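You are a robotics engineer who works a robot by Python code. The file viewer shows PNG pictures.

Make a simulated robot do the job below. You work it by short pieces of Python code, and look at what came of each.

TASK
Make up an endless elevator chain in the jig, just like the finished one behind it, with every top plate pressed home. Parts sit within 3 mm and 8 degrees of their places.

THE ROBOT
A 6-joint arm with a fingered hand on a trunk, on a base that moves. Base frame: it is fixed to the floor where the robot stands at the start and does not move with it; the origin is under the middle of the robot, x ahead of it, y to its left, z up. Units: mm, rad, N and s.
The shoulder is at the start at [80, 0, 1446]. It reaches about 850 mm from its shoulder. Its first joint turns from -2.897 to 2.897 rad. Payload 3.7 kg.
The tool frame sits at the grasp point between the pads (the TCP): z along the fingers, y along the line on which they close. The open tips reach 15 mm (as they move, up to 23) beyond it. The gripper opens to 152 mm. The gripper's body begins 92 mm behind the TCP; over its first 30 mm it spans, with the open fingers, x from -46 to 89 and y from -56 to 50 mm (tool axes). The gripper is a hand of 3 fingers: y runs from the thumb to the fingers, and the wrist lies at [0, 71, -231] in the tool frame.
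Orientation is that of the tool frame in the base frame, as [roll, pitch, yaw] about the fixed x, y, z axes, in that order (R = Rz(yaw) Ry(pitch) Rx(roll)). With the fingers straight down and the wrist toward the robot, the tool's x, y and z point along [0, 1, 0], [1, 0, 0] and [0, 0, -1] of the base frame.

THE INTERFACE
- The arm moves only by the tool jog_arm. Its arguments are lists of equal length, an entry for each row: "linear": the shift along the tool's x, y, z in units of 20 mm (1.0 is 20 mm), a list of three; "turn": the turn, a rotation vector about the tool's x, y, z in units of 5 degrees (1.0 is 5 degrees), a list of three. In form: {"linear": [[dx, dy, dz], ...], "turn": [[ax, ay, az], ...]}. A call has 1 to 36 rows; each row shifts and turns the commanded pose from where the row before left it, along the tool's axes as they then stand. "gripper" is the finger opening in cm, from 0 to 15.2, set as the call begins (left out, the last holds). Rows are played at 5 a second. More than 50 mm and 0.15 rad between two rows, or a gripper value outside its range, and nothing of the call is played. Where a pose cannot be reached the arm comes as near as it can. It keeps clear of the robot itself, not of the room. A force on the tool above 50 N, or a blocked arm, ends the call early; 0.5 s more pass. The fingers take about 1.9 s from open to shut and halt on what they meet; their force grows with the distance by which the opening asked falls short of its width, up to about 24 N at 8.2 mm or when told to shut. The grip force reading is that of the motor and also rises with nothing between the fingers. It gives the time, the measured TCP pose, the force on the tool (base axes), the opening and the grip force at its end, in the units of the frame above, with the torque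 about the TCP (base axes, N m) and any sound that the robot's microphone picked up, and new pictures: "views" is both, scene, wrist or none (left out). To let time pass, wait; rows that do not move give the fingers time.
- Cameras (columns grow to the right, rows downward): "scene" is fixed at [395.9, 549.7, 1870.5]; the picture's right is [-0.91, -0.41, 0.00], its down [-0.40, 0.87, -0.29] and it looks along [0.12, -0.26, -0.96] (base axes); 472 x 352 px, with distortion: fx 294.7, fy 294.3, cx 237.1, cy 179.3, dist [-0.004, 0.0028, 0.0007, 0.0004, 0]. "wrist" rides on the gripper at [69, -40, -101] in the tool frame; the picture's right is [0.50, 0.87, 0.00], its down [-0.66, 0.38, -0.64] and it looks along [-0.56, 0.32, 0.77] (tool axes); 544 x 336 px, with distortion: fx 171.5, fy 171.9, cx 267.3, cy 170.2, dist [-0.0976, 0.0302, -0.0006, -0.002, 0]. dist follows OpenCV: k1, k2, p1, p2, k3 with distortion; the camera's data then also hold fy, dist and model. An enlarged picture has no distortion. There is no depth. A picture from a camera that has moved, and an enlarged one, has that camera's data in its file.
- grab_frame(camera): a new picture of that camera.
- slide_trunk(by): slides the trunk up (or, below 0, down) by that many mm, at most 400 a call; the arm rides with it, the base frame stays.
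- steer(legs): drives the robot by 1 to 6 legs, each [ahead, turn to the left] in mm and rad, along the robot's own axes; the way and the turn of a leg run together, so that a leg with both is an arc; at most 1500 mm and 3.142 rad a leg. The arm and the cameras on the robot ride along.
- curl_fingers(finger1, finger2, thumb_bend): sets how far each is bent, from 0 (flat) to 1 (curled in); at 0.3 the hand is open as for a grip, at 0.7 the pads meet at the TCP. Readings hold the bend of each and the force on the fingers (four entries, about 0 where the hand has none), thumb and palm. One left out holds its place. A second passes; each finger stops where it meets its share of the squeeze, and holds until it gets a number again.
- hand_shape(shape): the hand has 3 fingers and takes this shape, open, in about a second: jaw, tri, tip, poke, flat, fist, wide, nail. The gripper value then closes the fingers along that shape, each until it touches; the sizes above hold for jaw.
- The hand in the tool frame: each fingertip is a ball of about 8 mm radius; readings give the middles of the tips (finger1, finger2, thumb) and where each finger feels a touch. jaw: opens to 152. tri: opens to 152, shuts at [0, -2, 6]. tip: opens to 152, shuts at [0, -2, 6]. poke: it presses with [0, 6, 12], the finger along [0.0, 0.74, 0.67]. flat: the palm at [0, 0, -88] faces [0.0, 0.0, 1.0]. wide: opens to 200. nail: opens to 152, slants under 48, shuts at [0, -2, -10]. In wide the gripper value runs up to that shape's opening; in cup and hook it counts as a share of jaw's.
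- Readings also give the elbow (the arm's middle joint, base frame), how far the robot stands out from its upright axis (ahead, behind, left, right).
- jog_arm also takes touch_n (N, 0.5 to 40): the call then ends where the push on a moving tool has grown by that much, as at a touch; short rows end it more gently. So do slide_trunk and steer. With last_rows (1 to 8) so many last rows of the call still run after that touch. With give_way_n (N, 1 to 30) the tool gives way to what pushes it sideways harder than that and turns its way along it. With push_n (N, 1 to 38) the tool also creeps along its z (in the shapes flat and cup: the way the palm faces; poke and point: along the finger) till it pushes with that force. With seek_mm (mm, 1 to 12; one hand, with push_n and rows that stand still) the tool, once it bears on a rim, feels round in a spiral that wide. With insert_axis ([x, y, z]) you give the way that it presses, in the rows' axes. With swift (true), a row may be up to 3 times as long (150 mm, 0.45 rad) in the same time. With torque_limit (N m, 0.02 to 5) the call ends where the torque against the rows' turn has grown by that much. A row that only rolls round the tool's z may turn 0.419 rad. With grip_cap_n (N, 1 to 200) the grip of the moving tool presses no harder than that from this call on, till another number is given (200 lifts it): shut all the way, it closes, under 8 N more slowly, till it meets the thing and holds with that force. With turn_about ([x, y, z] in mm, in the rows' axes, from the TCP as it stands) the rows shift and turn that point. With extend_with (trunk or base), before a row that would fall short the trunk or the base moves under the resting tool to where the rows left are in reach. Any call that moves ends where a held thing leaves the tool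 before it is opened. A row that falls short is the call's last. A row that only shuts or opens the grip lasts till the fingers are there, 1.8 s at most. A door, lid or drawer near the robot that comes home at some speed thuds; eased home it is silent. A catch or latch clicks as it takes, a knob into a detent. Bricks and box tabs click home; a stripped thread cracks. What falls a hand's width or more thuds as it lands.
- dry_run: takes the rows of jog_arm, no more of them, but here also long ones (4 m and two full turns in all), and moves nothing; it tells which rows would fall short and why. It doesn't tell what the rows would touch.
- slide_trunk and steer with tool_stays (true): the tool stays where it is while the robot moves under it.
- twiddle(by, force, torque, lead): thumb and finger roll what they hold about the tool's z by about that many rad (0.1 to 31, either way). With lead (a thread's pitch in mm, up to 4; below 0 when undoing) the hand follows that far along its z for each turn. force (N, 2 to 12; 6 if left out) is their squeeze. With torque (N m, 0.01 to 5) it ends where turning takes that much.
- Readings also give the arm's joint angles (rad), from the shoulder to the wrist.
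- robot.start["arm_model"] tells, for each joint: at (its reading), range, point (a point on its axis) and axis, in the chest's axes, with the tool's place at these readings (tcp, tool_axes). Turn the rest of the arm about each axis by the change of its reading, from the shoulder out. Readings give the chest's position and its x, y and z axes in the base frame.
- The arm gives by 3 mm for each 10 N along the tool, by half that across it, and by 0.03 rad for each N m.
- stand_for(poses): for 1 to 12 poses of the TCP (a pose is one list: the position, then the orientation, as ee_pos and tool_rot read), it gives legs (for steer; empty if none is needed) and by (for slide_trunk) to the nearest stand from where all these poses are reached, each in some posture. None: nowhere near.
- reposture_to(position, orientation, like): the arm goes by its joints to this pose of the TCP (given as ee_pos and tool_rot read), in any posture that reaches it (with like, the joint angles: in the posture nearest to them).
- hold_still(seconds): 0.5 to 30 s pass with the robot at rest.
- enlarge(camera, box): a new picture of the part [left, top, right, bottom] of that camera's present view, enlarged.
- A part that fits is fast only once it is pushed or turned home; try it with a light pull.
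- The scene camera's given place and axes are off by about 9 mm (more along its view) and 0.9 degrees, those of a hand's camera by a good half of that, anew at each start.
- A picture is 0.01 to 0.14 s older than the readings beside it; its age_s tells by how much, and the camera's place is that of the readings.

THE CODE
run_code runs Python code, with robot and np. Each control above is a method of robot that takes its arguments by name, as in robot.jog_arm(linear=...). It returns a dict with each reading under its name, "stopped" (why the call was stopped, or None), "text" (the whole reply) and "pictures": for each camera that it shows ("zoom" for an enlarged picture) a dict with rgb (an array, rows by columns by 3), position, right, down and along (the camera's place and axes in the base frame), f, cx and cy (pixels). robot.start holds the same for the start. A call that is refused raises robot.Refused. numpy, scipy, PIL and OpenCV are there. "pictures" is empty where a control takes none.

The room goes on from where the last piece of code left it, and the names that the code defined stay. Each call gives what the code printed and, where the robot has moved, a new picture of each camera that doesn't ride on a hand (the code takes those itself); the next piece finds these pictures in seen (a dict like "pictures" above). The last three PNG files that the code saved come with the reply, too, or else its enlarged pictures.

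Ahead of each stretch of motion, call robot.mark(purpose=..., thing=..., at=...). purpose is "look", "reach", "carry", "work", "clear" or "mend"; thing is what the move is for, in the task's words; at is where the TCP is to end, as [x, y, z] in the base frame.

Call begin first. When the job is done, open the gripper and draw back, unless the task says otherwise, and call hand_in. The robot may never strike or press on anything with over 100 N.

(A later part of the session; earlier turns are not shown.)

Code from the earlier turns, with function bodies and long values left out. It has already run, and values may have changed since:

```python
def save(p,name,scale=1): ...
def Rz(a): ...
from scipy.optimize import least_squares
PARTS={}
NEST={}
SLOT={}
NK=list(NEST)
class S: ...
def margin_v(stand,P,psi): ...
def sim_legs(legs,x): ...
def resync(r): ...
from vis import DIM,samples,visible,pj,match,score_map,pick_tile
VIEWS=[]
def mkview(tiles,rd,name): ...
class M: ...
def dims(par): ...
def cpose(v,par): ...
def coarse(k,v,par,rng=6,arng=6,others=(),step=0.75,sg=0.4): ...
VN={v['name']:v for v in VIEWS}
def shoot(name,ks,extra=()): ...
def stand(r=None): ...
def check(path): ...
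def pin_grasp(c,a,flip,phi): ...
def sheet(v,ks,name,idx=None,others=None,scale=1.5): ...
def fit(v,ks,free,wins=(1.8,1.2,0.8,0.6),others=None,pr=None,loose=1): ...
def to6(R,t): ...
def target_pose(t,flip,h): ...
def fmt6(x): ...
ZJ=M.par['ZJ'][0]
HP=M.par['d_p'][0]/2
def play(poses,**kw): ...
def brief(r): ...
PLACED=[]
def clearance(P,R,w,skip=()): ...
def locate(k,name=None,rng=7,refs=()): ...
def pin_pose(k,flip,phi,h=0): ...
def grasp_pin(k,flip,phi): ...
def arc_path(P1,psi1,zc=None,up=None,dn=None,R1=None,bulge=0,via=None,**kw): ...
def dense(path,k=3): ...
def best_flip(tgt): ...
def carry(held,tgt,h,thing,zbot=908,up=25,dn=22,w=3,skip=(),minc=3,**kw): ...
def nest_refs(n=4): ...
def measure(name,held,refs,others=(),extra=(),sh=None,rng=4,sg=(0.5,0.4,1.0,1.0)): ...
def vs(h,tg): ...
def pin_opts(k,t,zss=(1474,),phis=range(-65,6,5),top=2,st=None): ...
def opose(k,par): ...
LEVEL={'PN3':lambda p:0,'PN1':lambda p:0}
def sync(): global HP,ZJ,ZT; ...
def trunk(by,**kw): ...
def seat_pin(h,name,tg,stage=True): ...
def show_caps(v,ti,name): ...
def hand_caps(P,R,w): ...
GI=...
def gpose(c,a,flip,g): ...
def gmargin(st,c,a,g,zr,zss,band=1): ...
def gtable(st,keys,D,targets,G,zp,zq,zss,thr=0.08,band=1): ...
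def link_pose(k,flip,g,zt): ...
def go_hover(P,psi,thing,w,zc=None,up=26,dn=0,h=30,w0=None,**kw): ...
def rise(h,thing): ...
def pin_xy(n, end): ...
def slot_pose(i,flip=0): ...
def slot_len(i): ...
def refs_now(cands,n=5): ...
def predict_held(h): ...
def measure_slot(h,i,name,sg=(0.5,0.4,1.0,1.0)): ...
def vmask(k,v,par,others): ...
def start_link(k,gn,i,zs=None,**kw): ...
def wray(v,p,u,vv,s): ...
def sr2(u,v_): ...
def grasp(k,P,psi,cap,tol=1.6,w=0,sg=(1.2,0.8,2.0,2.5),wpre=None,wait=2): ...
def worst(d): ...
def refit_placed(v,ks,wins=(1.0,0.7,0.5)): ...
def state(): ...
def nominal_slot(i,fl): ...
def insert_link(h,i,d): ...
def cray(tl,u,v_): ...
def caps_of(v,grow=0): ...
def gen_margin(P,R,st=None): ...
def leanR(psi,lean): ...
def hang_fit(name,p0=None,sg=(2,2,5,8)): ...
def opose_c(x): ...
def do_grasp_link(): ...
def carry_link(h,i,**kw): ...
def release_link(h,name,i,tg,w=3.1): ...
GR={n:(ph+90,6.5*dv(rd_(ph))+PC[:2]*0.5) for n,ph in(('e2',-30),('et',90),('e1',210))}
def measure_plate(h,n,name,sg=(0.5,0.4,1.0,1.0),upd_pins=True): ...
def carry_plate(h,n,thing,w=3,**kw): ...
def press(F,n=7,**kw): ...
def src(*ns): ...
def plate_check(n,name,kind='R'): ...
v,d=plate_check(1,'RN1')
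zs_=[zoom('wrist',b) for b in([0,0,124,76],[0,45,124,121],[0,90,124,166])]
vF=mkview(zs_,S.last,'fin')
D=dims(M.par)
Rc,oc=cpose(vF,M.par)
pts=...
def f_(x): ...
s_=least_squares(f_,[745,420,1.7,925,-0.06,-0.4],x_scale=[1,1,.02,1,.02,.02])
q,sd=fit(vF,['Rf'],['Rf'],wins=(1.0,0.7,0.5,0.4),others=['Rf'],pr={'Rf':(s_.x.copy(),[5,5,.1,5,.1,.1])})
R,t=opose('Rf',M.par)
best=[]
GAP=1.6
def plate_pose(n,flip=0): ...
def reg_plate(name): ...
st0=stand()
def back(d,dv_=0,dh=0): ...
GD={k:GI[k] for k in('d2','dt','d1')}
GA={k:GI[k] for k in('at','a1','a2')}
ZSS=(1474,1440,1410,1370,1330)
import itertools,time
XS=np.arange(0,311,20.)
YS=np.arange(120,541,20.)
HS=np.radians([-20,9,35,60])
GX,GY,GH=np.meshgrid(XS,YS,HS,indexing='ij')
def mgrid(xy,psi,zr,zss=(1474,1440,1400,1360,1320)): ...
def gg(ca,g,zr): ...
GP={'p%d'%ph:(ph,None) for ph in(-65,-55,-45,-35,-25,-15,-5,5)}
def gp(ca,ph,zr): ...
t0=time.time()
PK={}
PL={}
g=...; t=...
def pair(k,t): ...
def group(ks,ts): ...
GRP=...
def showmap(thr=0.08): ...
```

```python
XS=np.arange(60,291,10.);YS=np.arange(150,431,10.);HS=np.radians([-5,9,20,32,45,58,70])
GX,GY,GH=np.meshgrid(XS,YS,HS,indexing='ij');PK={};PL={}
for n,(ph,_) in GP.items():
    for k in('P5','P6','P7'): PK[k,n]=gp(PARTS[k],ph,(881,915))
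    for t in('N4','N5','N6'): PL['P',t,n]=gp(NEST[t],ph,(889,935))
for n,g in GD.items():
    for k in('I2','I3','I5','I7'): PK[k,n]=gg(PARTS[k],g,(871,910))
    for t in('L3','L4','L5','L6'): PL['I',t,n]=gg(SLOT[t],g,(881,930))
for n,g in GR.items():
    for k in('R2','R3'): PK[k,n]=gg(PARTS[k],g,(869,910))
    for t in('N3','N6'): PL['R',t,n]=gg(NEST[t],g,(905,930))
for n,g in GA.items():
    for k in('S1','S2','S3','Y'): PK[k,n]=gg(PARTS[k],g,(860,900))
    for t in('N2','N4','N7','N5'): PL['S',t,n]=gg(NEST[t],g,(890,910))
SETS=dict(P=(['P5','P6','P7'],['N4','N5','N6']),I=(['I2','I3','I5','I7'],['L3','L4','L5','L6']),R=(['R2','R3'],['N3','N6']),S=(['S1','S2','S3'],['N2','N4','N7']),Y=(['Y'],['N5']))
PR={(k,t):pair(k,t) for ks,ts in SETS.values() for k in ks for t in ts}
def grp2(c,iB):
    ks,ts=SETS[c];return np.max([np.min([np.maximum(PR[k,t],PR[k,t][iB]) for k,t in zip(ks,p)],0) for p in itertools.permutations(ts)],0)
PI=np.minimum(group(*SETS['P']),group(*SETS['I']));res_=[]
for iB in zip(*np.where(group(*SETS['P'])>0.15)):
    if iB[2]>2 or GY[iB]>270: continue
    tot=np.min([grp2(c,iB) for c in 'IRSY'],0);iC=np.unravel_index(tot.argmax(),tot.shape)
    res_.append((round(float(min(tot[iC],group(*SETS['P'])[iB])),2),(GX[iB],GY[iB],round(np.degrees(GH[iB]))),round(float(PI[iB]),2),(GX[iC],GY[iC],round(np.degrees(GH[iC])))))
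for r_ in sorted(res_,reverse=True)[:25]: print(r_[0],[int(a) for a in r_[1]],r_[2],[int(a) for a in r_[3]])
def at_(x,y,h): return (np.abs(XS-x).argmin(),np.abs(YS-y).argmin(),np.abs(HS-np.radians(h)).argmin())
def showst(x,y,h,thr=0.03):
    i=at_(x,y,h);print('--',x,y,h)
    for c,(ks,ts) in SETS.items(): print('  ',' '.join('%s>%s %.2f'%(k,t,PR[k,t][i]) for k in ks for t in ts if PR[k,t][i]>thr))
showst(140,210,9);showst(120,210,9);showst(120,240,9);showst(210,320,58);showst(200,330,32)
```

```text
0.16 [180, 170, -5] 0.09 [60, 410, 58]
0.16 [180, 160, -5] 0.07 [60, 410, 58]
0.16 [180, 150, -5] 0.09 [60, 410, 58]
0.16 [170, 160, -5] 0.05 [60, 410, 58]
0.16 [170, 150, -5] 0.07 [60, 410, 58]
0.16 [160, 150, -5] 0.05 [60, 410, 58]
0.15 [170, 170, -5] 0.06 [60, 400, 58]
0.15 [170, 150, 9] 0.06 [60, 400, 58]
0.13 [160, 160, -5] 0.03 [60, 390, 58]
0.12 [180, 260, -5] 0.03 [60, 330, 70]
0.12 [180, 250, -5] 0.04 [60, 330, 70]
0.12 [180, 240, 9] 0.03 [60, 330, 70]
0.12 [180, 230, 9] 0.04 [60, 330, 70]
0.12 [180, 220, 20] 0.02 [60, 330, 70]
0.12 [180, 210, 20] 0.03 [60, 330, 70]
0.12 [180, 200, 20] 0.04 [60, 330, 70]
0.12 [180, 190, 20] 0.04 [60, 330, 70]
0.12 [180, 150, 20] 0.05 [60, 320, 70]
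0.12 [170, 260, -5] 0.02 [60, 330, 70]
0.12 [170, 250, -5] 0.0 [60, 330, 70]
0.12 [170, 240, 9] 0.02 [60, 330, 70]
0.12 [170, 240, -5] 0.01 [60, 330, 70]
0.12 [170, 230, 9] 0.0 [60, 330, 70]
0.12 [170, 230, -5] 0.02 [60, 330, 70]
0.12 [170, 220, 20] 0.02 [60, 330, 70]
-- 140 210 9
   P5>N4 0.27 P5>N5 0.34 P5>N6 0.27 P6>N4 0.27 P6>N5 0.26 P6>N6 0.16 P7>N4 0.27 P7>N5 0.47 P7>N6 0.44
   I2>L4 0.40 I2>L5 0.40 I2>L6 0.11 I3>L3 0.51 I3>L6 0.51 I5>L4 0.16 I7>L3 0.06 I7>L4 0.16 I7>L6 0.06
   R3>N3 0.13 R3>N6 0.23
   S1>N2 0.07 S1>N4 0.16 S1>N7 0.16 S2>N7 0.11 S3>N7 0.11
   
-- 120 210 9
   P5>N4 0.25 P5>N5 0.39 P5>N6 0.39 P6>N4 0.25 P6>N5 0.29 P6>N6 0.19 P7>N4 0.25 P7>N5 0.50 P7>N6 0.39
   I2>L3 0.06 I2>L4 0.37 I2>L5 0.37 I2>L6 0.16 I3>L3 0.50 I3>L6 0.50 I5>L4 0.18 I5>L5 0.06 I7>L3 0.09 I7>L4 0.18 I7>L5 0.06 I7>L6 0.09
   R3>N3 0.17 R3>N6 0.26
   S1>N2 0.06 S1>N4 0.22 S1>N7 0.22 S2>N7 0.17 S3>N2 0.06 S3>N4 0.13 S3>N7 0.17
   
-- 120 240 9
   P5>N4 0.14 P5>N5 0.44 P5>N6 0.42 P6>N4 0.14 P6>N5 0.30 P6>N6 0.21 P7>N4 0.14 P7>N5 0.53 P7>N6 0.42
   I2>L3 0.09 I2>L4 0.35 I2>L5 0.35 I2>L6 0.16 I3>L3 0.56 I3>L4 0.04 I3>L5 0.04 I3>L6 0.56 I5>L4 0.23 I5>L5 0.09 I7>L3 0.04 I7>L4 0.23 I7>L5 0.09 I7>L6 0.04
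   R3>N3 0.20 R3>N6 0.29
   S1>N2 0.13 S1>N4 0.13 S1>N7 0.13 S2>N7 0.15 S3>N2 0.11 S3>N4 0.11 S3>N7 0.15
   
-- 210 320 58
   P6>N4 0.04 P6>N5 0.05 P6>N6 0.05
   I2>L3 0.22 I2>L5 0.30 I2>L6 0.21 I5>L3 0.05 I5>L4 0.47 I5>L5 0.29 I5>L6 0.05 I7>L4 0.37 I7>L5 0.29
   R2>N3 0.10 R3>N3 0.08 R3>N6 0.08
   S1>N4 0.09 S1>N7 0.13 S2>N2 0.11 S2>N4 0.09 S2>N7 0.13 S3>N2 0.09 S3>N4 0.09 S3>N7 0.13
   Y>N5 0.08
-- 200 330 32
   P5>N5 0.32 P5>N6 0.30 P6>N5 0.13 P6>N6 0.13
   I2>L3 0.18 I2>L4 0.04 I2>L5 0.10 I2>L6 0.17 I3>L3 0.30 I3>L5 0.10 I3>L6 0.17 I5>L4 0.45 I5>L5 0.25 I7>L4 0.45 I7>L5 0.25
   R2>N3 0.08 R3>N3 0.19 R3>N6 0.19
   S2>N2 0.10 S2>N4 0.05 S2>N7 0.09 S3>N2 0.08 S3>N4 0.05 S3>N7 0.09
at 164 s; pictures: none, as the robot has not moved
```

```python
for d,dh in((165,0),(175,0),(185,0),(175,-0.1),(175,0.1),(195,0)):
    x=sim_legs([[-d,dh]],st0[:3])[-1];st=(x[0],x[1],x[2],1474)
    def pm(k,t,G,D_,zp,zq): return max((min(gmargin(st,*PARTS[k],g,zp,ZSS)[0],gmargin(st,*D_[t],g,zq,ZSS)[0]),n) for n,g in G.items())
    print(d,dh,x.round(2),[pm(k,t,GD,SLOT,(871,910),(881,930)) for k,t in(('I7','L6'),('I7','L3'),('I7','L5'),('I5','L4'),('I2','L5'),('I2','L6'))],[pm('R3','N6',GR,NEST,(869,910),(905,930))],[pin_opts(k,t,ZSS,range(-65,6,5),1,st)[0][0] for k,t in(('P6','N4'),('P5','N4'),('P6','N5'))])
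```

```text
165 0 [1.2823e+02 2.0899e+02 1.6000e-01] [(0.08, 'd1'), (0.08, 'd1'), (0.04, 'dt'), (0.17, 'dt'), (0.37, 'd2'), (0.14, 'd2')] [(0.25, 'e1')] [0.26, 0.26, 0.27]
175 0 [1.1835e+02 2.0743e+02 1.6000e-01] [(0.1, 'd1'), (0.1, 'd1'), (0.06, 'dt'), (0.18, 'dt'), (0.34, 'd2'), (0.16, 'd2')] [(0.26, 'e1')] [0.26, 0.26, 0.29]
185 0 [1.0848e+02 2.0587e+02 1.6000e-01] [(0.12, 'd1'), (0.12, 'd1'), (0.07, 'dt'), (0.19, 'dt'), (0.25, 'd2'), (0.18, 'd2')] [(0.28, 'e1')] [0.26, 0.26, 0.3]
175 -0.1 [1.1727e+02 2.1611e+02 6.0000e-02] [(0.1, 'd1'), (0.1, 'd1'), (0.06, 'dt'), (0.18, 'dt'), (0.33, 'd2'), (0.16, 'd2')] [(0.27, 'e1')] [0.26, 0.26, 0.29]
175 0.1 [120.01 198.84   0.26] [(0.1, 'd1'), (0.1, 'd1'), (0.06, 'dt'), (0.18, 'dt'), (0.34, 'd2'), (0.16, 'd2')] [(0.26, 'e1')] [0.26, 0.26, 0.29]
195 0 [9.860e+01 2.043e+02 1.600e-01] [(0.09, 'd1'), (0.09, 'd1'), (0.09, 'dt'), (0.2, 'dt'), (0.16, 'd2'), (0.16, 'd2')] [(0.3, 'e1')] [0.26, 0.26, 0.31]
at 164 s; pictures: none, as the robot has not moved
```

```python
robot.mark(purpose='clear',thing='red flight plate',at=(S.P+[0,0,60]).tolist())
r=trunk(60)
v=measure('RN1up',None,['RN1','IL1','IL7','PN7','PN2']+refs_now(NK,3),PLACED);sheet(v,v['oth'],'a.png',[0,1,2,3],scale=1.5)
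```

```text
t 165.3 fk-cmd [-1.   0.7  0.8] F [-0.1, 0.0, -0.3] w 21.1 g 0.0 stop None cmd [623.8 421.1 966.1] psi -170.3 zs 1474.1 []
RN1up {'RN1': (107, 161), 'IL1': (71, 123), 'IL7': (73, 105), 'PN7': (85, 94), 'PN2': (61, 71), 'N5': (88, 88), 'N4': (74, 74), 'N2': (44, 44)} [ 1.   0.1 -0.   0.7  4.9 -1. ] off [0.5 1.2 0.6]
at 165 s; pictures: scene, a.png
```

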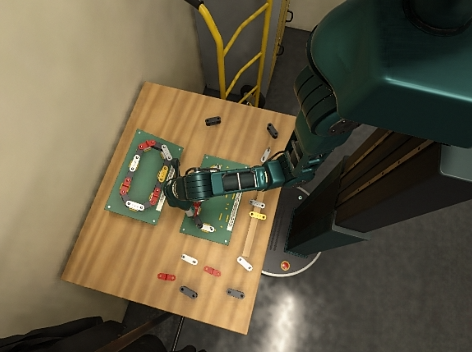

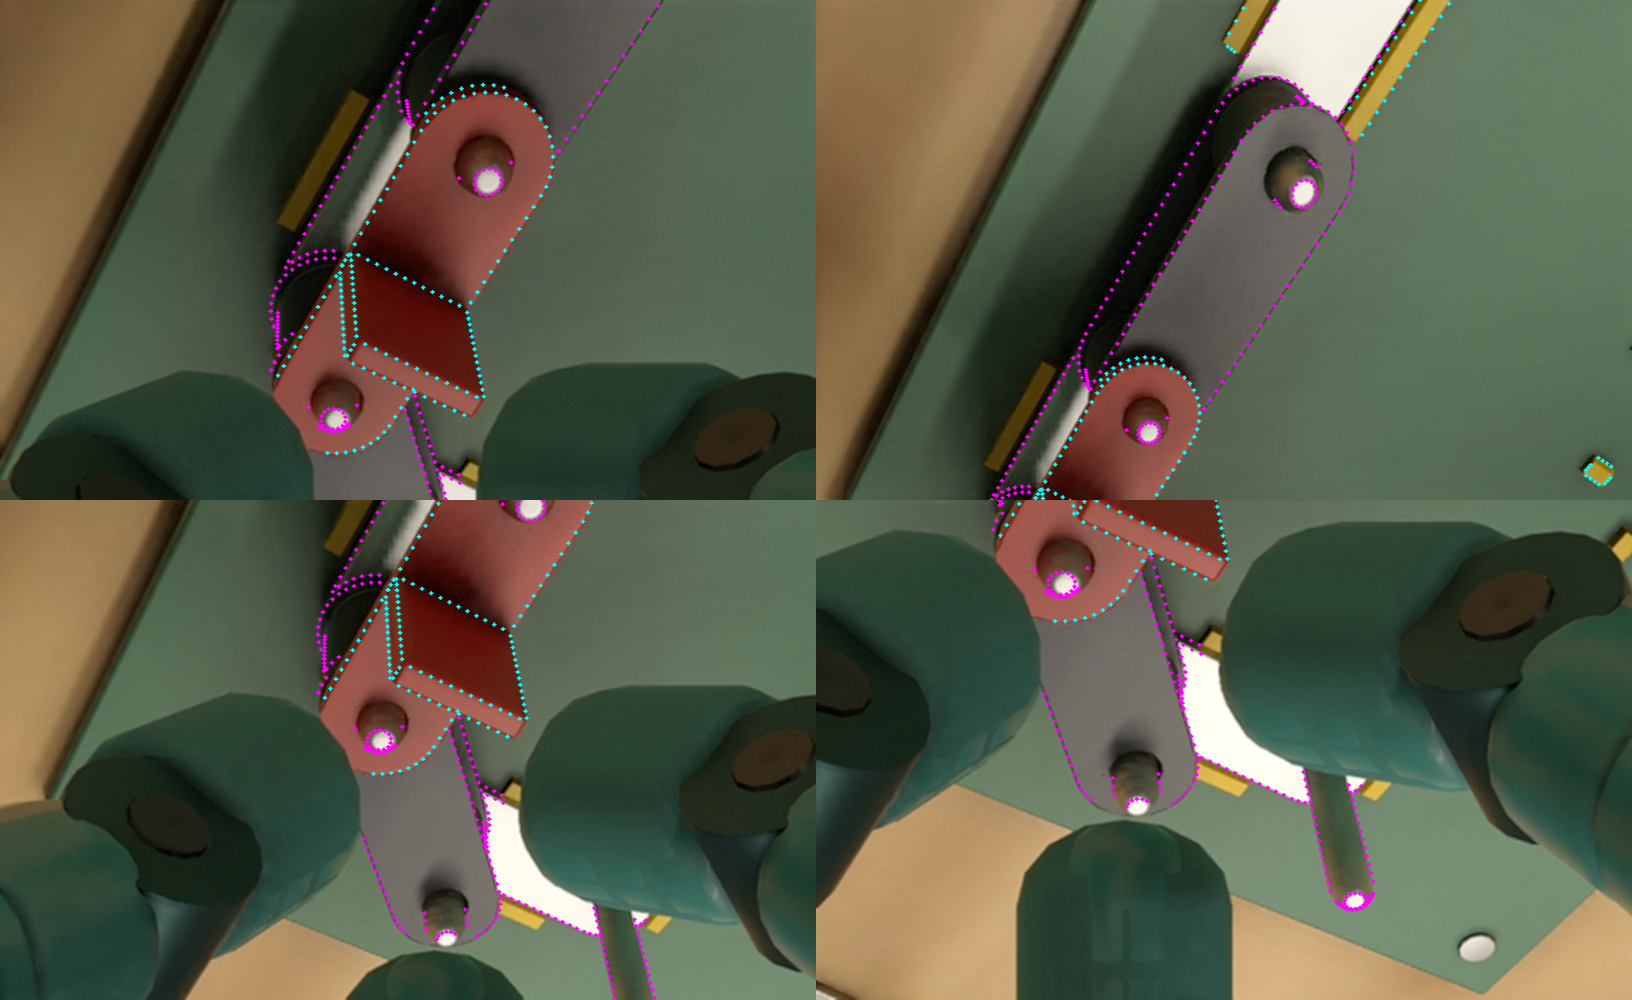

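```python
robot.mark(purpose='reach',thing='pin link',at=[402,512,881])
r=resync(robot.steer(legs=[[-180,0]]));brief(r);print(np.round(stand(),3),r['robot x, y, heading'])
for k,t in(('P7','N6'),('P6','N4'),('P5','N5'),('P6','N5'),('P5','N4')): print(k,t,pin_opts(k,t,ZSS,range(-65,6,5),4))
```

```text
t 167.0 fk-cmd [-0.2  0.1 -0.5] F [-0.4, -0.5, 0.2] w 21.1 g 0.1 stop None cmd [449.4 393.8 965.1] psi -170.4 zs 1472.5 []
[1.1730e+02 2.0930e+02 1.5500e-01 1.4725e+03] [116.6, 207.7, 0.15]
P7 N6 [(0.45, -40, 1, 1474, 1474, -65), (0.39, -45, 1, 1474, 1474, -65), (0.36, -35, 1, 1474, 1474, -65), (0.34, -50, 1, 1474, 1474, -65)]
P6 N4 [(0.25, -65, 0, 1474, 1474, -36), (0.14, -60, 0, 1474, 1474, -36), (0.03, -55, 0, 1474, 1474, -36), (-0.09, -50, 0, 1474, 1474, -36)]
P5 N5 [(0.45, -50, 1, 1474, 1474, 14), (0.41, -45, 1, 1474, 1474, 14), (0.4, -40, 1, 1410, 1474, 14), (0.39, -55, 1, 1474, 1474, 14)]
P6 N5 [(0.29, -65, 0, 1474, 1474, -81), (0.24, -60, 0, 1474, 1474, -81), (0.12, -55, 0, 1474, 1474, -81), (-0.01, -50, 0, 1474, 1474, -81)]
P5 N4 [(0.25, -65, 1, 1474, 1474, 59), (0.14, -60, 1, 1474, 1474, 59), (0.03, -55, 1, 1474, 1474, 59), (-0.09, -50, 1, 1474, 1474, 59)]
at 167 s; pictures: scene
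```

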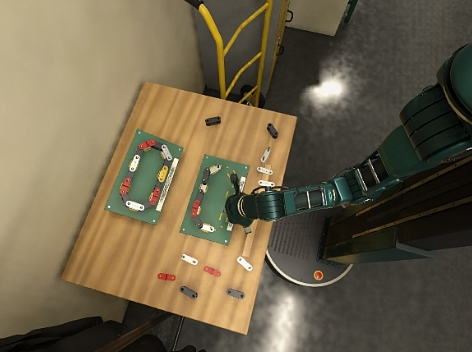

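```python
refs=refs_now(NK+PLACED,5);print(refs)
v=measure('B0',None,refs,PLACED,rng=10);sheet(v,v['oth'],'a.png',[0,1,2,3],scale=1.3)
p=robot.grab_frame(camera='wrist')['pictures']['wrist'];save(p,'b.png',2.5);print(np.degrees(S.dpsi))
```

```text
['IL7', 'PN7', 'RN1', 'N6', 'N7']
B0 {'IL7': (104, 192), 'PN7': (111, 194), 'RN1': (128, 174), 'N6': (80, 88), 'N7': (47, 47)} [ 1.6 -1.   1.9 -1.7  3.2  3.6] off [-0.7  1.9 -1.6]
-0.17608908334889845
at 167 s; pictures: a.png, b.png
```

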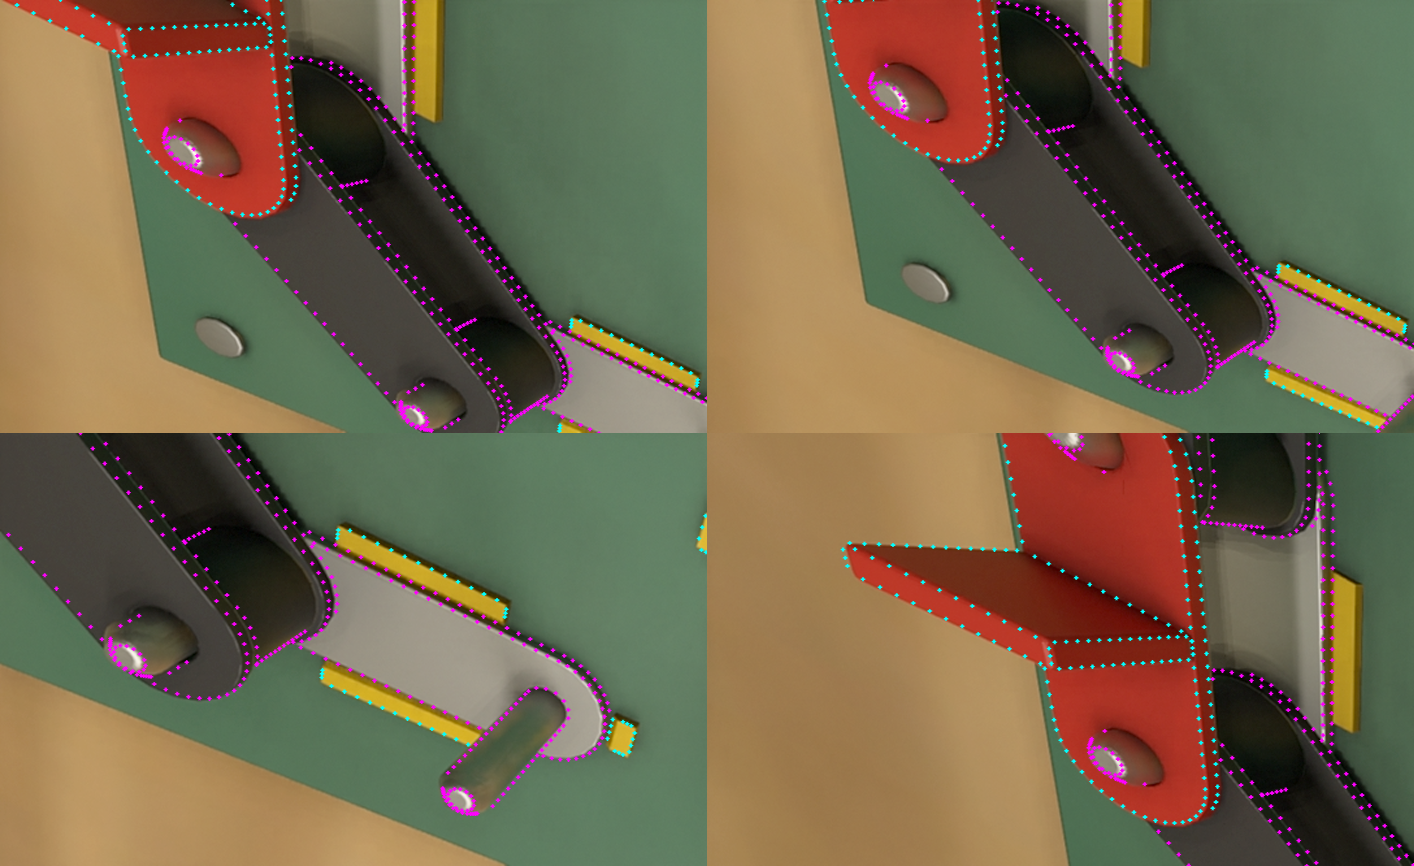

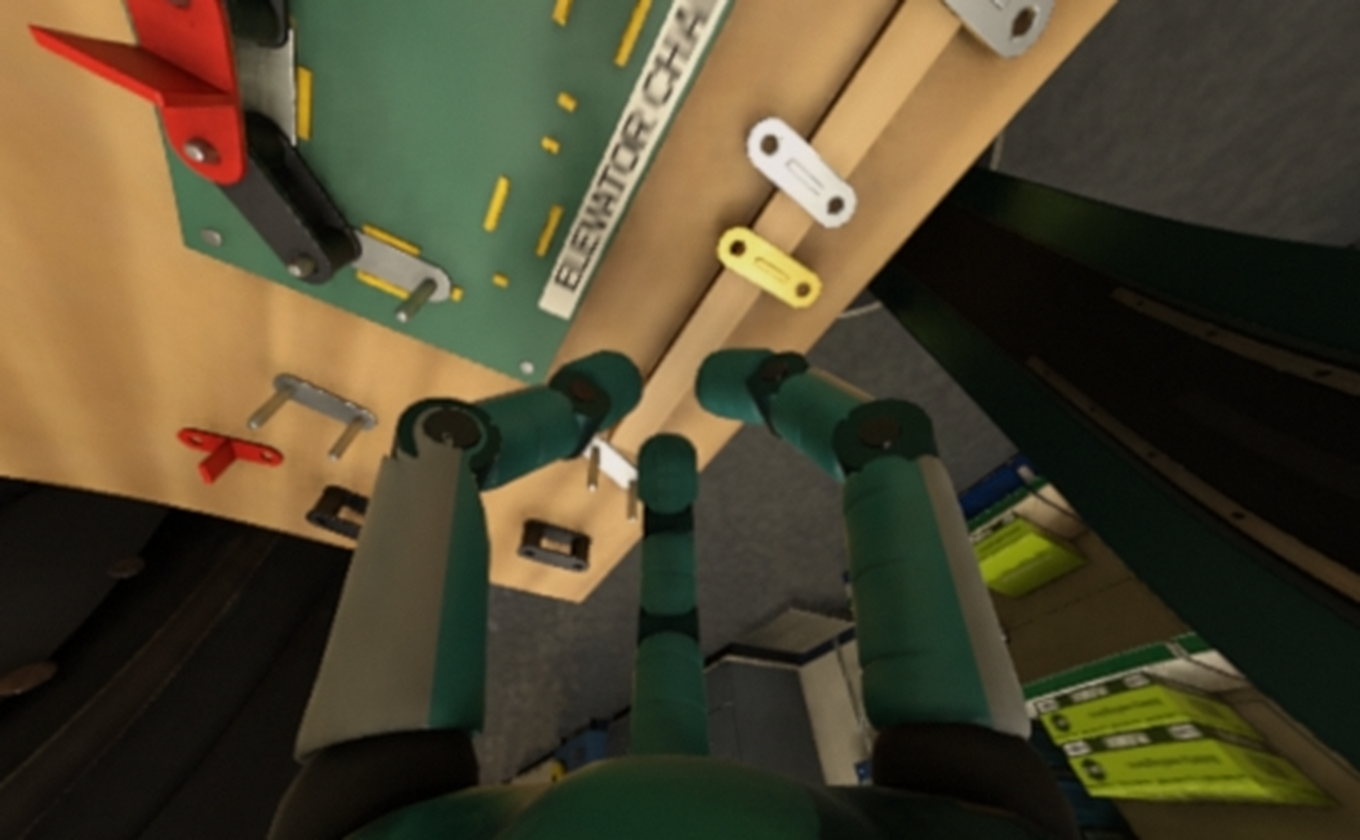

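```python
vr=shoot('rail0',['S1','Y']);M.par['v_rail0']=M.par['v_B0'].copy()
x0={k:M.par[k].copy() for k in('S1','Y')};print(M.par['ZR'],x0)
for k in x0: M.par[k]+=coarse(k,vr,M.par,5,6)
q,sd=fit(vr,['S1','Y'],['S1','Y','ZR'],others=[]);print(q,M.par['ZR'],{k:(M.par[k]-x0[k]).round(2) for k in x0},sd['ZR'])
sheet(vr,['S1','Y'],'a.png',scale=1.8)
```

```text
[859.95546309] {'S1': array([4.32590030e+02, 3.12493734e+02, 8.78295034e-02]), 'Y': array([4.12432695e+02, 3.50053869e+02, 1.68218114e-01])}
{'S1': (132, 136), 'Y': (143, 144)} [861.873929] {'S1': array([ 0.23, -0.85,  0.  ]), 'Y': array([ 0.05, -0.93,  0.  ])} [0.32350905]
at 167 s; pictures: a.png
```

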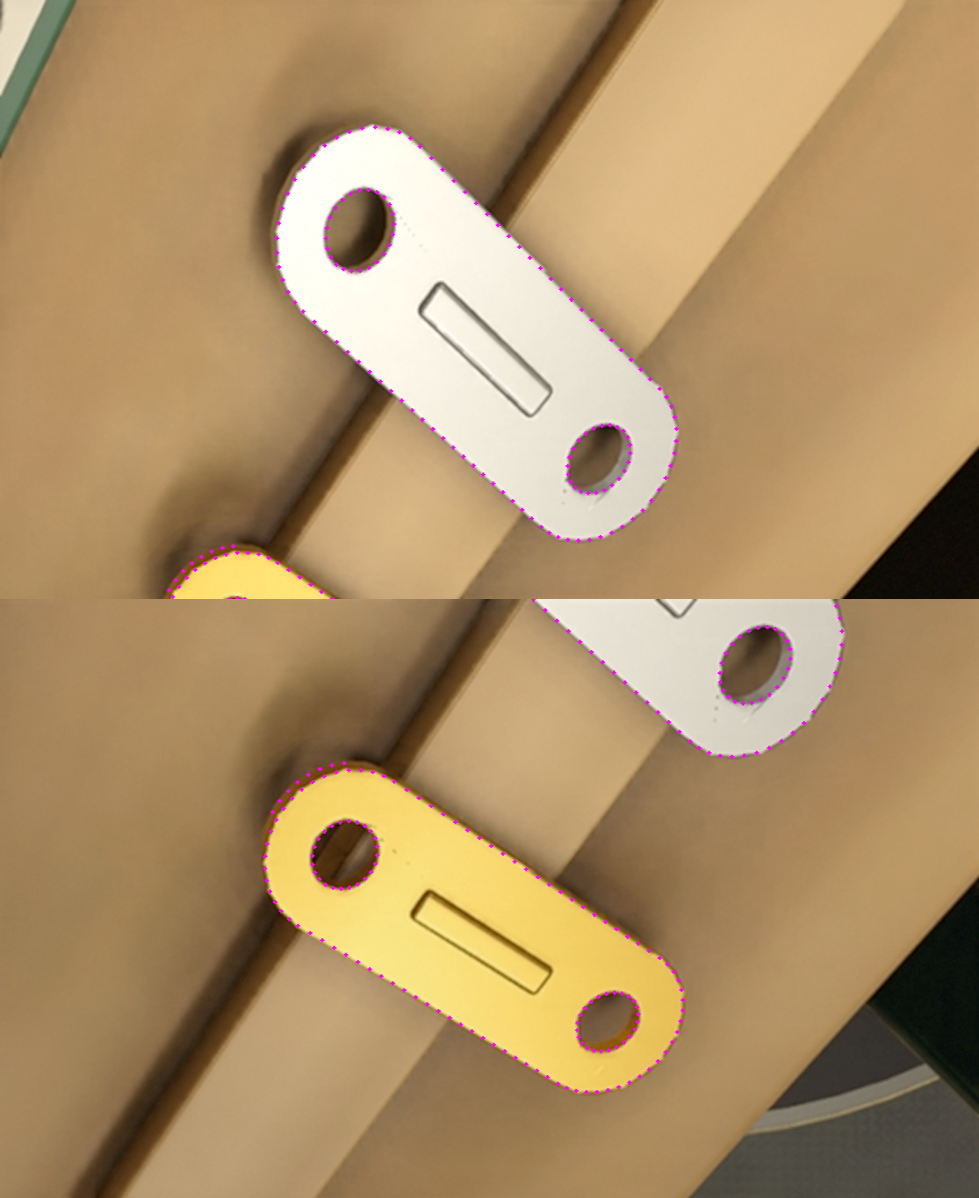

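```python
sync();k,f,ph='P7',1,-40
P,psi=pin_pose(k,f,ph);r=go_hover(P,psi,'pin link',1.9,up=0,zc=S.P[2]-10) if False else None
def go_hover(P,psi,thing,w,zc=None,up=26,dn=0,h=30,w0=None,**kw):
    P1,ps=P+S.off+[0,0,h],psi+S.dpsi;zc=max(zc or 0,S.P[2]+(up+10 if up else 0),P1[2])
    pa=arc_path(P1,ps,zc=zc,up=up,dn=dn,vend=2,**kw);w0=S.last['grip_width'];out={}
    for i,(p,r_) in enumerate(dense(pa,2)):
        ww=w0+np.clip(w*10-w0,-8*(i+1),8*(i+1))
        for k,x in clearance(p-S.off,r_,ww).items(): out[k]=min(out.get(k,99),x)
    print('clear',{k:x for k,x in out.items() if x<12})
    if not check(pa) or min(list(out.values())+[99])<1.5: return None
    robot.mark(purpose='reach',thing=thing,at=(P+S.off).tolist())
    r=play(pa,gripper=w,views='wrist');brief(r);save(r['pictures']['wrist'],'b.png',2);return r
r=go_hover(P,psi,'pin link',1.9,up=0,h=33)
if r: v,g=locate(k);sheet(v,v['oth'],'a.png',scale=1.5)
```

```text
clear {}
rows 9 margin 0.38 end 0.48 every row is in reach
t 169.1 fk-cmd [-3.5 -1.9  1.3] F [-0.1, -1.0, 0.2] w 20.2 g 0.1 stop None cmd [367.7 523.9 912.6] psi -146.2 zs 1474.0 []
P7a {'P7': (176, 204)} moved [-2.3  0.5] 0.2 view [-0.  -0.   1.5  1.   1.5  0. ] off [ 4.9  2.4 -1. ] 0.24
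at 169 s; pictures: scene, b.png, a.png
```

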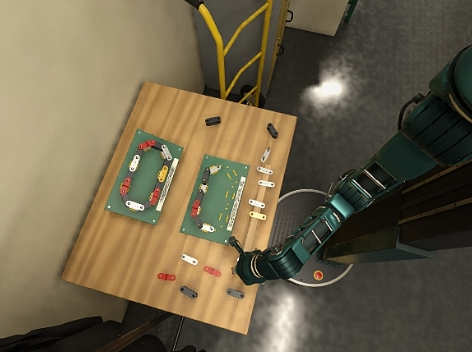

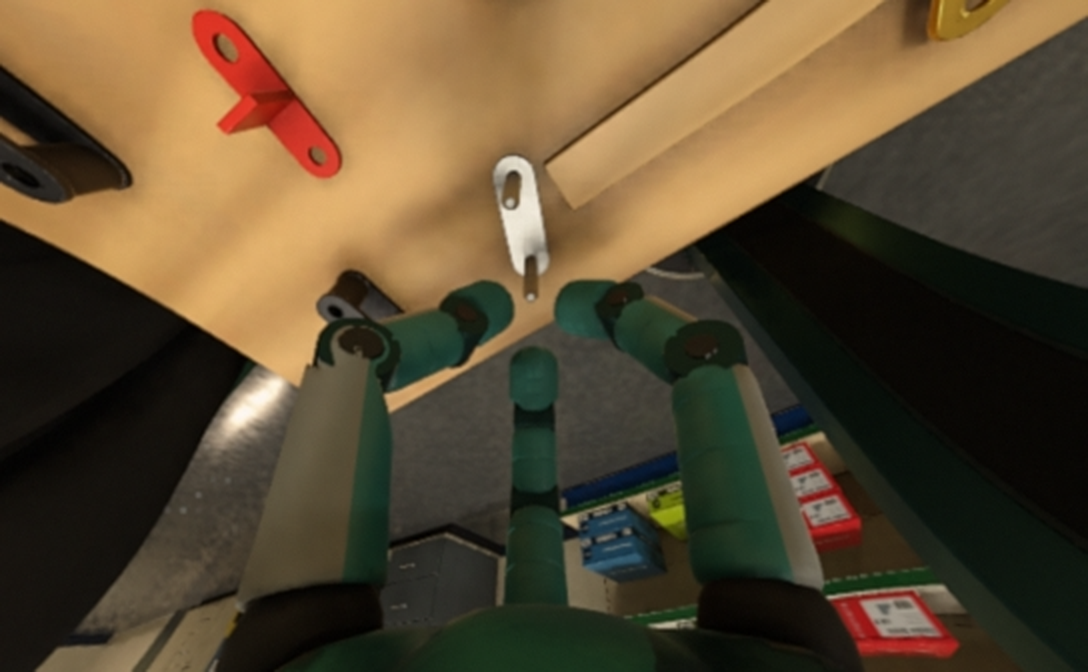

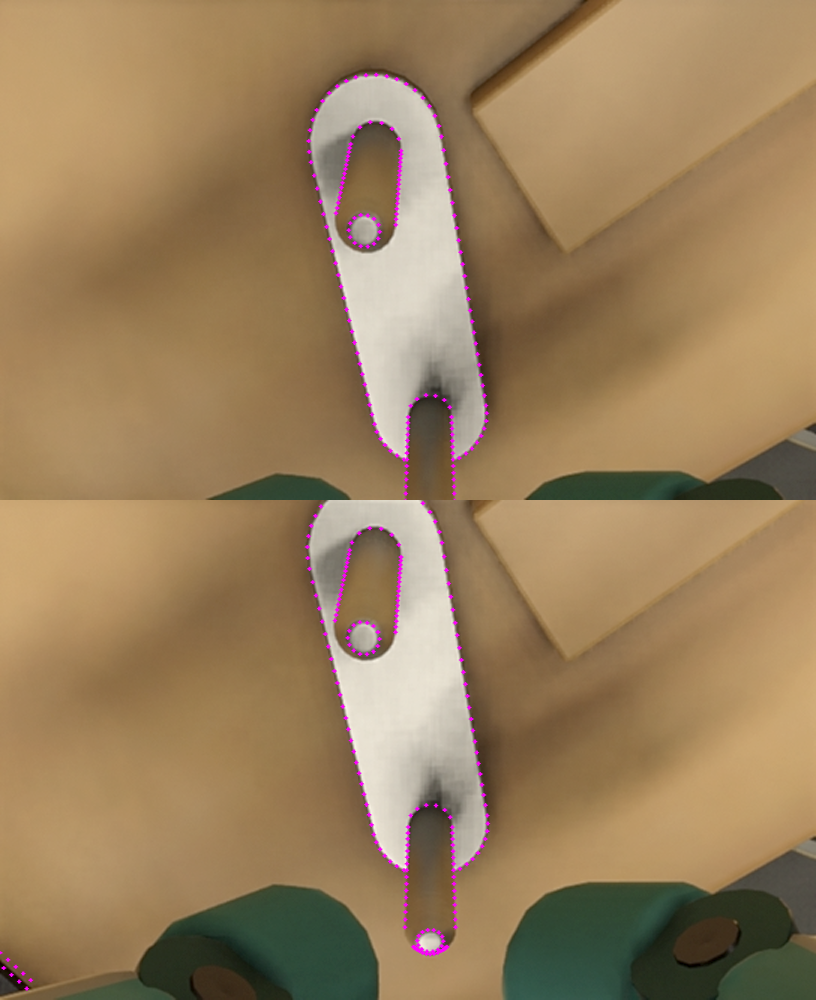

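```python
v=grasp_pin(k,f,ph);sheet(v,v['oth'],'a.png',scale=1.5);print(S.ht.round(1),S.last['fingertips'])
```

```text
t 170.4 fk-cmd [-2.1 -1.   2. ] F [-0.4, 0.2, 0.0] w 20.2 g 0.0 stop None cmd [371.  524.9 880.1] psi -145.6 zs 1474.0 []
{'P7': (179, 193)} err [-1.65 -0.89 -0.62] -0.44
 nudged, err [0.21 0.24 0.91]
t 172.4 fk-cmd [-2.  -0.8  1.3] F [0.1, 0.2, 0.2] w 4.9 g 15.9 stop None cmd [369.4 524.  879.5] psi -146.0 zs 1474.0 []
[14.3, 13.8, 0.0, 0.0, 13.7, 0.0]
 gripped {'P7h': (141, 154)} xy -0.05 0.94 yaw -0.20 z 0.73 tilt -0.07 0.89 sd xy 0.13 0.08 yaw 0.13 z 0.21 tilt 0.19 0.29
[ 15.6 -13.3  28.4] [[7.1, 3.6, 5.3], [-8.0, 4.1, 4.6], [0.2, -9.9, 5.6]]
at 172 s; pictures: scene, a.png
```

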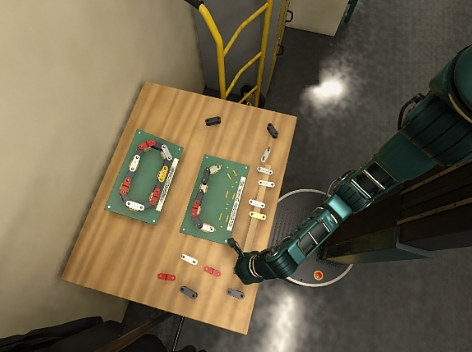

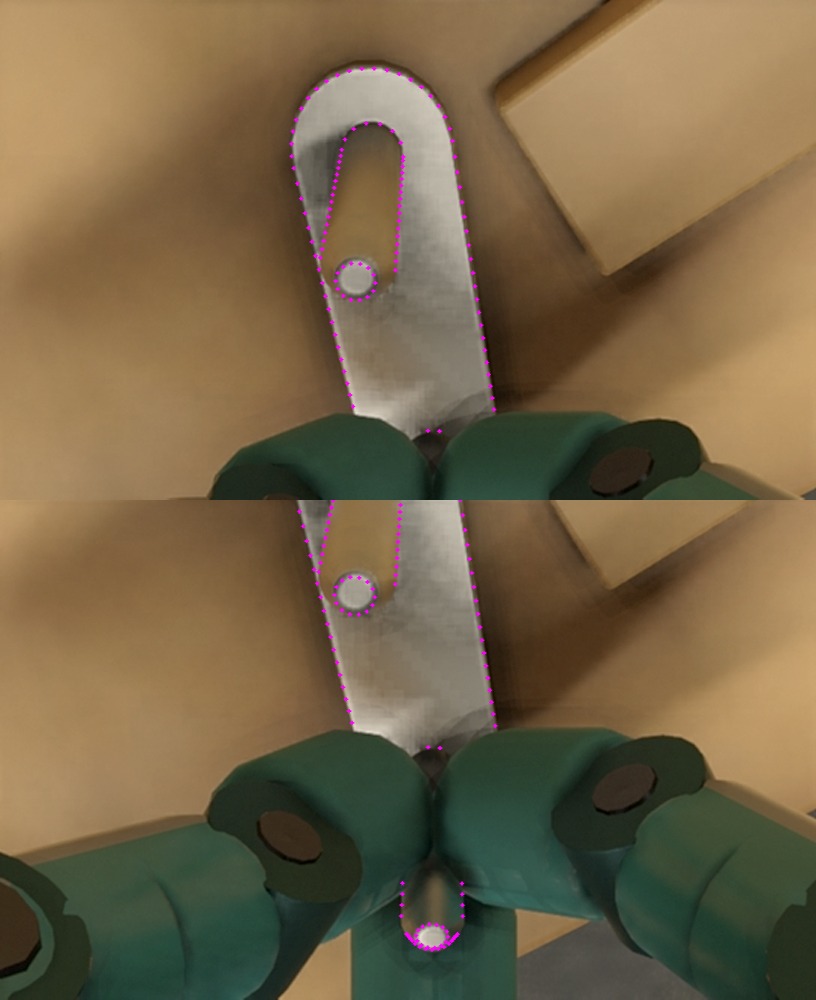

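```python
def carry_pin(k,N,**kw):
    h=k+'h';tg=target_pose(N,best_flip(target_pose(N,0,0)),0);kw.setdefault('up',36);kw.setdefault('dn',30)
    r=carry(h,tg,6,'pin link',**kw)
    if r:
        print(r['finger forces'],r['fingertips']);v=measure(h+'p',h,nest_refs(),PLACED,sg=(0.8,0.7,1.5,1.8));d=vs(h,tg);sheet(v,v['oth'],'a.png',[0,1],scale=1.5)
    return tg
tg=carry_pin('P7','N6',zbot=900,up=25,dn=22)
```

```text
held clear {} hand clear {'PN7': 14.4}
rows 16 margin 0.47 end 0.58 every row is in reach
t 176.1 fk-cmd [-1.7 -0.9  2.2] F [-1.1, 0.0, -1.2] w 4.6 g 15.9 stop None cmd [516.6 426.8 892.4] psi 149.4 zs 1474.0 []
[13.9, 13.5, 0.1, 0.0, 13.6, 0.0] [[7.3, 3.2, 4.7], [-9.1, 3.6, 6.4], [0.2, -9.9, 5.6]]
P7hp {'N6': (58, 60), 'N1': (42, 42), 'N2': (44, 44), 'N5': (40, 40)} [ 0.8  0.3 -0.8 -0.3  1.3  0.4] off [ 1.5  1.7 -1.2]
 held {'P7h': (126, 156)} moved xy 0.09 -1.17 yaw 0.13 z 1.01 tilt -0.36 -0.24 sd xy 0.06 0.14 yaw 0.13 z 0.21 tilt 0.25 0.15
 vs target: along -1.46 across -1.89 yaw 0.13 z 7.54 pitch(+end up) -0.41 roll -0.16
at 176 s; pictures: scene, b.png, a.png
```

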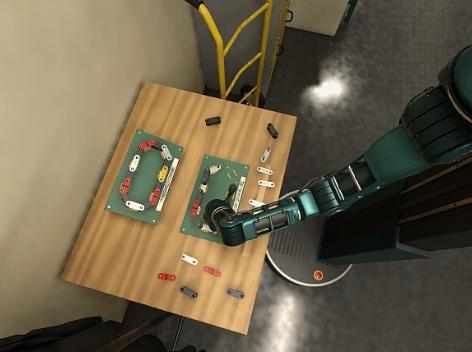

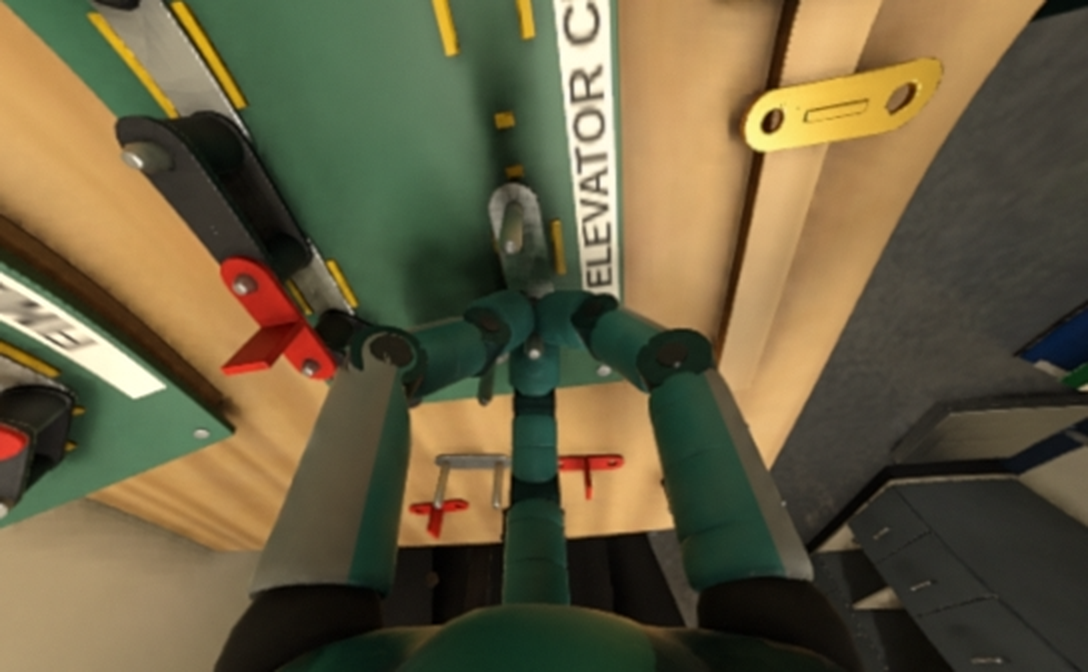

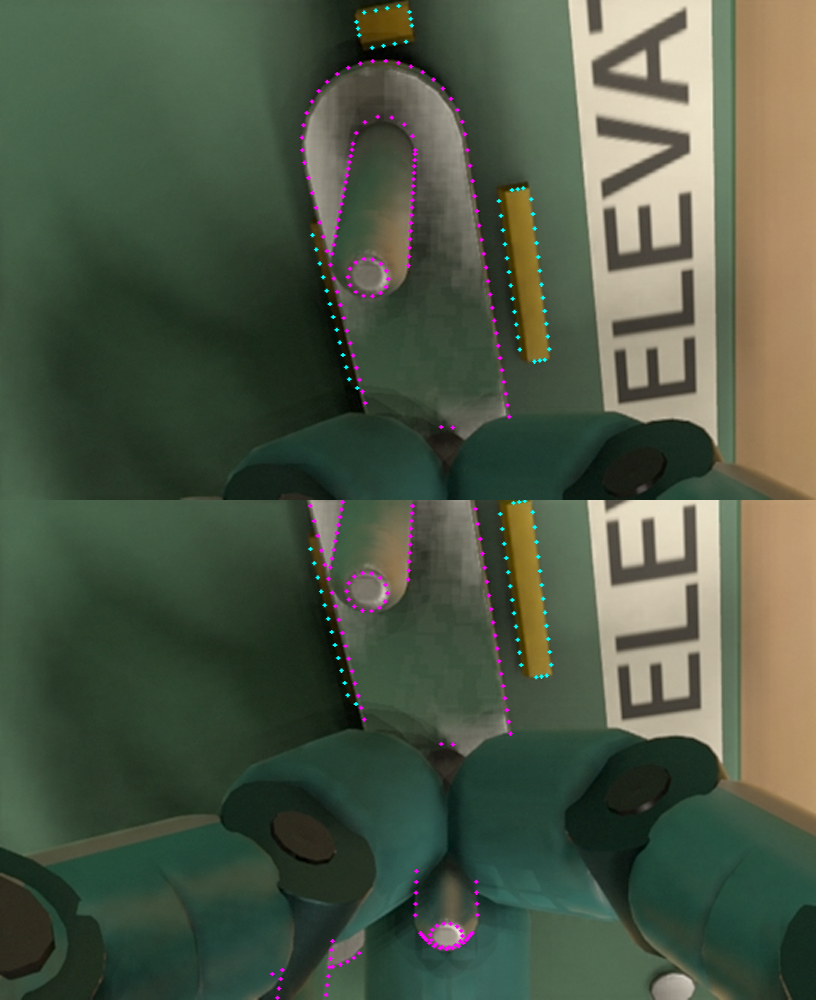

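```python
v=seat_pin('P7h','PN6',tg);state()
```

```text
t 177.0 fk-cmd [-1.8 -0.7  3.6] F [-0.6, -0.6, -0.4] w 5.0 g 16.5 stop None cmd [514.6 427.8 888.2] psi 149.3 zs 1474.0 []
P7hs {'N6': (48, 62), 'N1': (42, 42), 'N2': (44, 44), 'N5': (39, 39)} [ 0.4 -1.5  1.2  0.8  1.1  0. ] off [ 2.   1.9 -2.1]
 held {'P7h': (125, 155)} moved xy 0.03 0.70 yaw -0.11 z -0.31 tilt 0.28 -0.67 sd xy 0.07 0.16 yaw 0.13 z 0.20 tilt 0.25 0.15
 vs target: along 0.66 across 0.51 yaw -0.50 z 3.71 pitch(+end up) 0.29 roll -0.76
t 178.3 fk-cmd [-2.8 -1.2  3.1] F [-0.4, 0.6, 1.3] w 5.1 g 16.1 stop None cmd [515.4 427.4 883.9] psi 149.8 zs 1474.0 []
P7hd {'N6': (60, 62), 'N1': (42, 42), 'N2': (41, 41), 'N5': (39, 39)} [ 1.4 -1.5 -0.5  1.1  0.1  0.1] off [ 2.3  1.9 -2.5]
 held {'P7h': (142, 155)} moved xy -0.12 0.11 yaw -0.11 z 0.07 tilt -0.07 0.15 sd xy 0.06 0.13 yaw 0.13 z 0.20 tilt 0.27 0.14
 vs target: along -0.02 across 0.23 yaw 0.15 z 0.11 pitch(+end up) -0.43 roll 0.04
t 179.6 fk-cmd [-3.2 -1.6  2.1] F [0.2, -0.7, 0.4] w 19.7 g 0.1 stop None cmd [515.4 427.4 883.9] psi 149.8 zs 1474.0 []
{'N6': (59, 59), 'N1': (41, 42), 'N2': (41, 41), 'N5': (38, 38)} {'PN6': (174, 187)}
 vs target: along -0.04 across 0.06 yaw 0.09 z 0.10 pitch(+end up) -0.42 roll 0.03
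 vs target: along 0.05 across 0.06 yaw 0.09 z 0.01 pitch(+end up) -0.02 roll -0.00
IL1 0.56 0.75 -0.33 | IL2 -0.11 1.31 0.80 | IL7 0.35 -0.37 0.72 | PN1 0.26 0.16 0.06 | PN2 0.31 0.51 0.25 | PN3 -0.65 -0.11 -2.21 | PN6 0.05 0.06 0.09 | PN7 -0.18 0.22 -1.11 | RN1 0.61 0.37 1.02 |
at 180 s; pictures: scene, a.png
```

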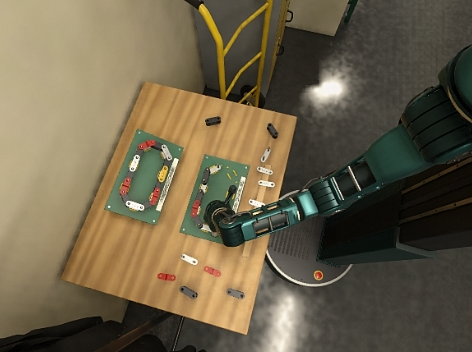

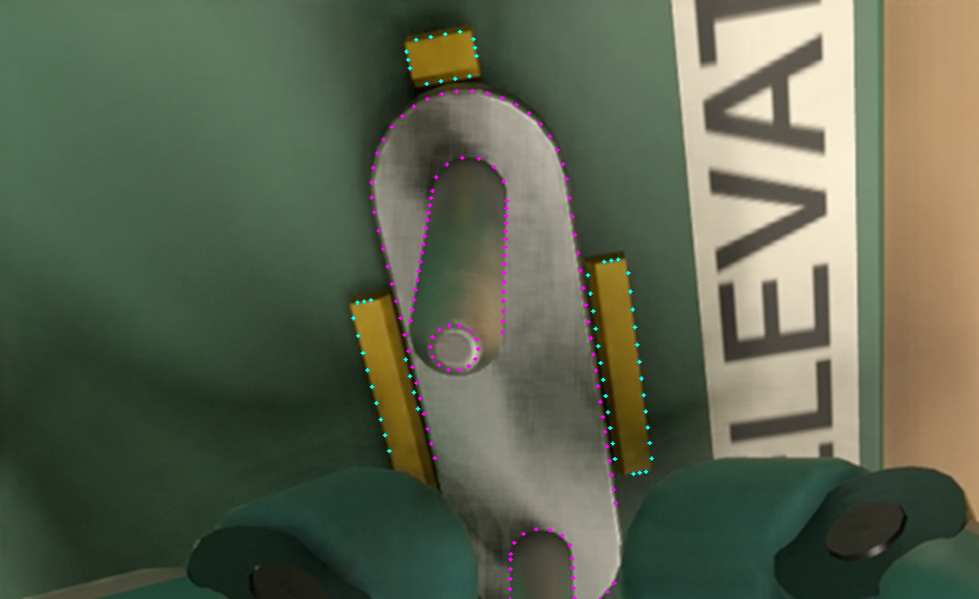

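```python
k,f,ph='P6',0,-65
r=go_hover(*pin_pose(k,f,ph),'pin link',1.9,up=26,h=31)
if r: v,g=locate(k);sheet(v,v['oth'],'a.png',scale=1.5);print(g)
```

```text
clear {'PN7': 10.6, 'PN6': 4.8}
rows 14 margin 0.37 end 0.37 every row is in reach
t 182.9 fk-cmd [-1.6 -0.7  3.3] F [0.1, -0.3, 0.1] w 20.7 g 0.0 stop None cmd [544.9 582.1 910.5] psi -154.1 zs 1474.0 []
P6a {'P6': (177, 199)} moved [-1.1  1. ] -0.0 view [-0.   0.  -0.   0.5  0.3  0. ] off [ 1.7  2.1 -3. ] 0.38
0.8894472361809045
at 183 s; pictures: scene, b.png, a.png
```

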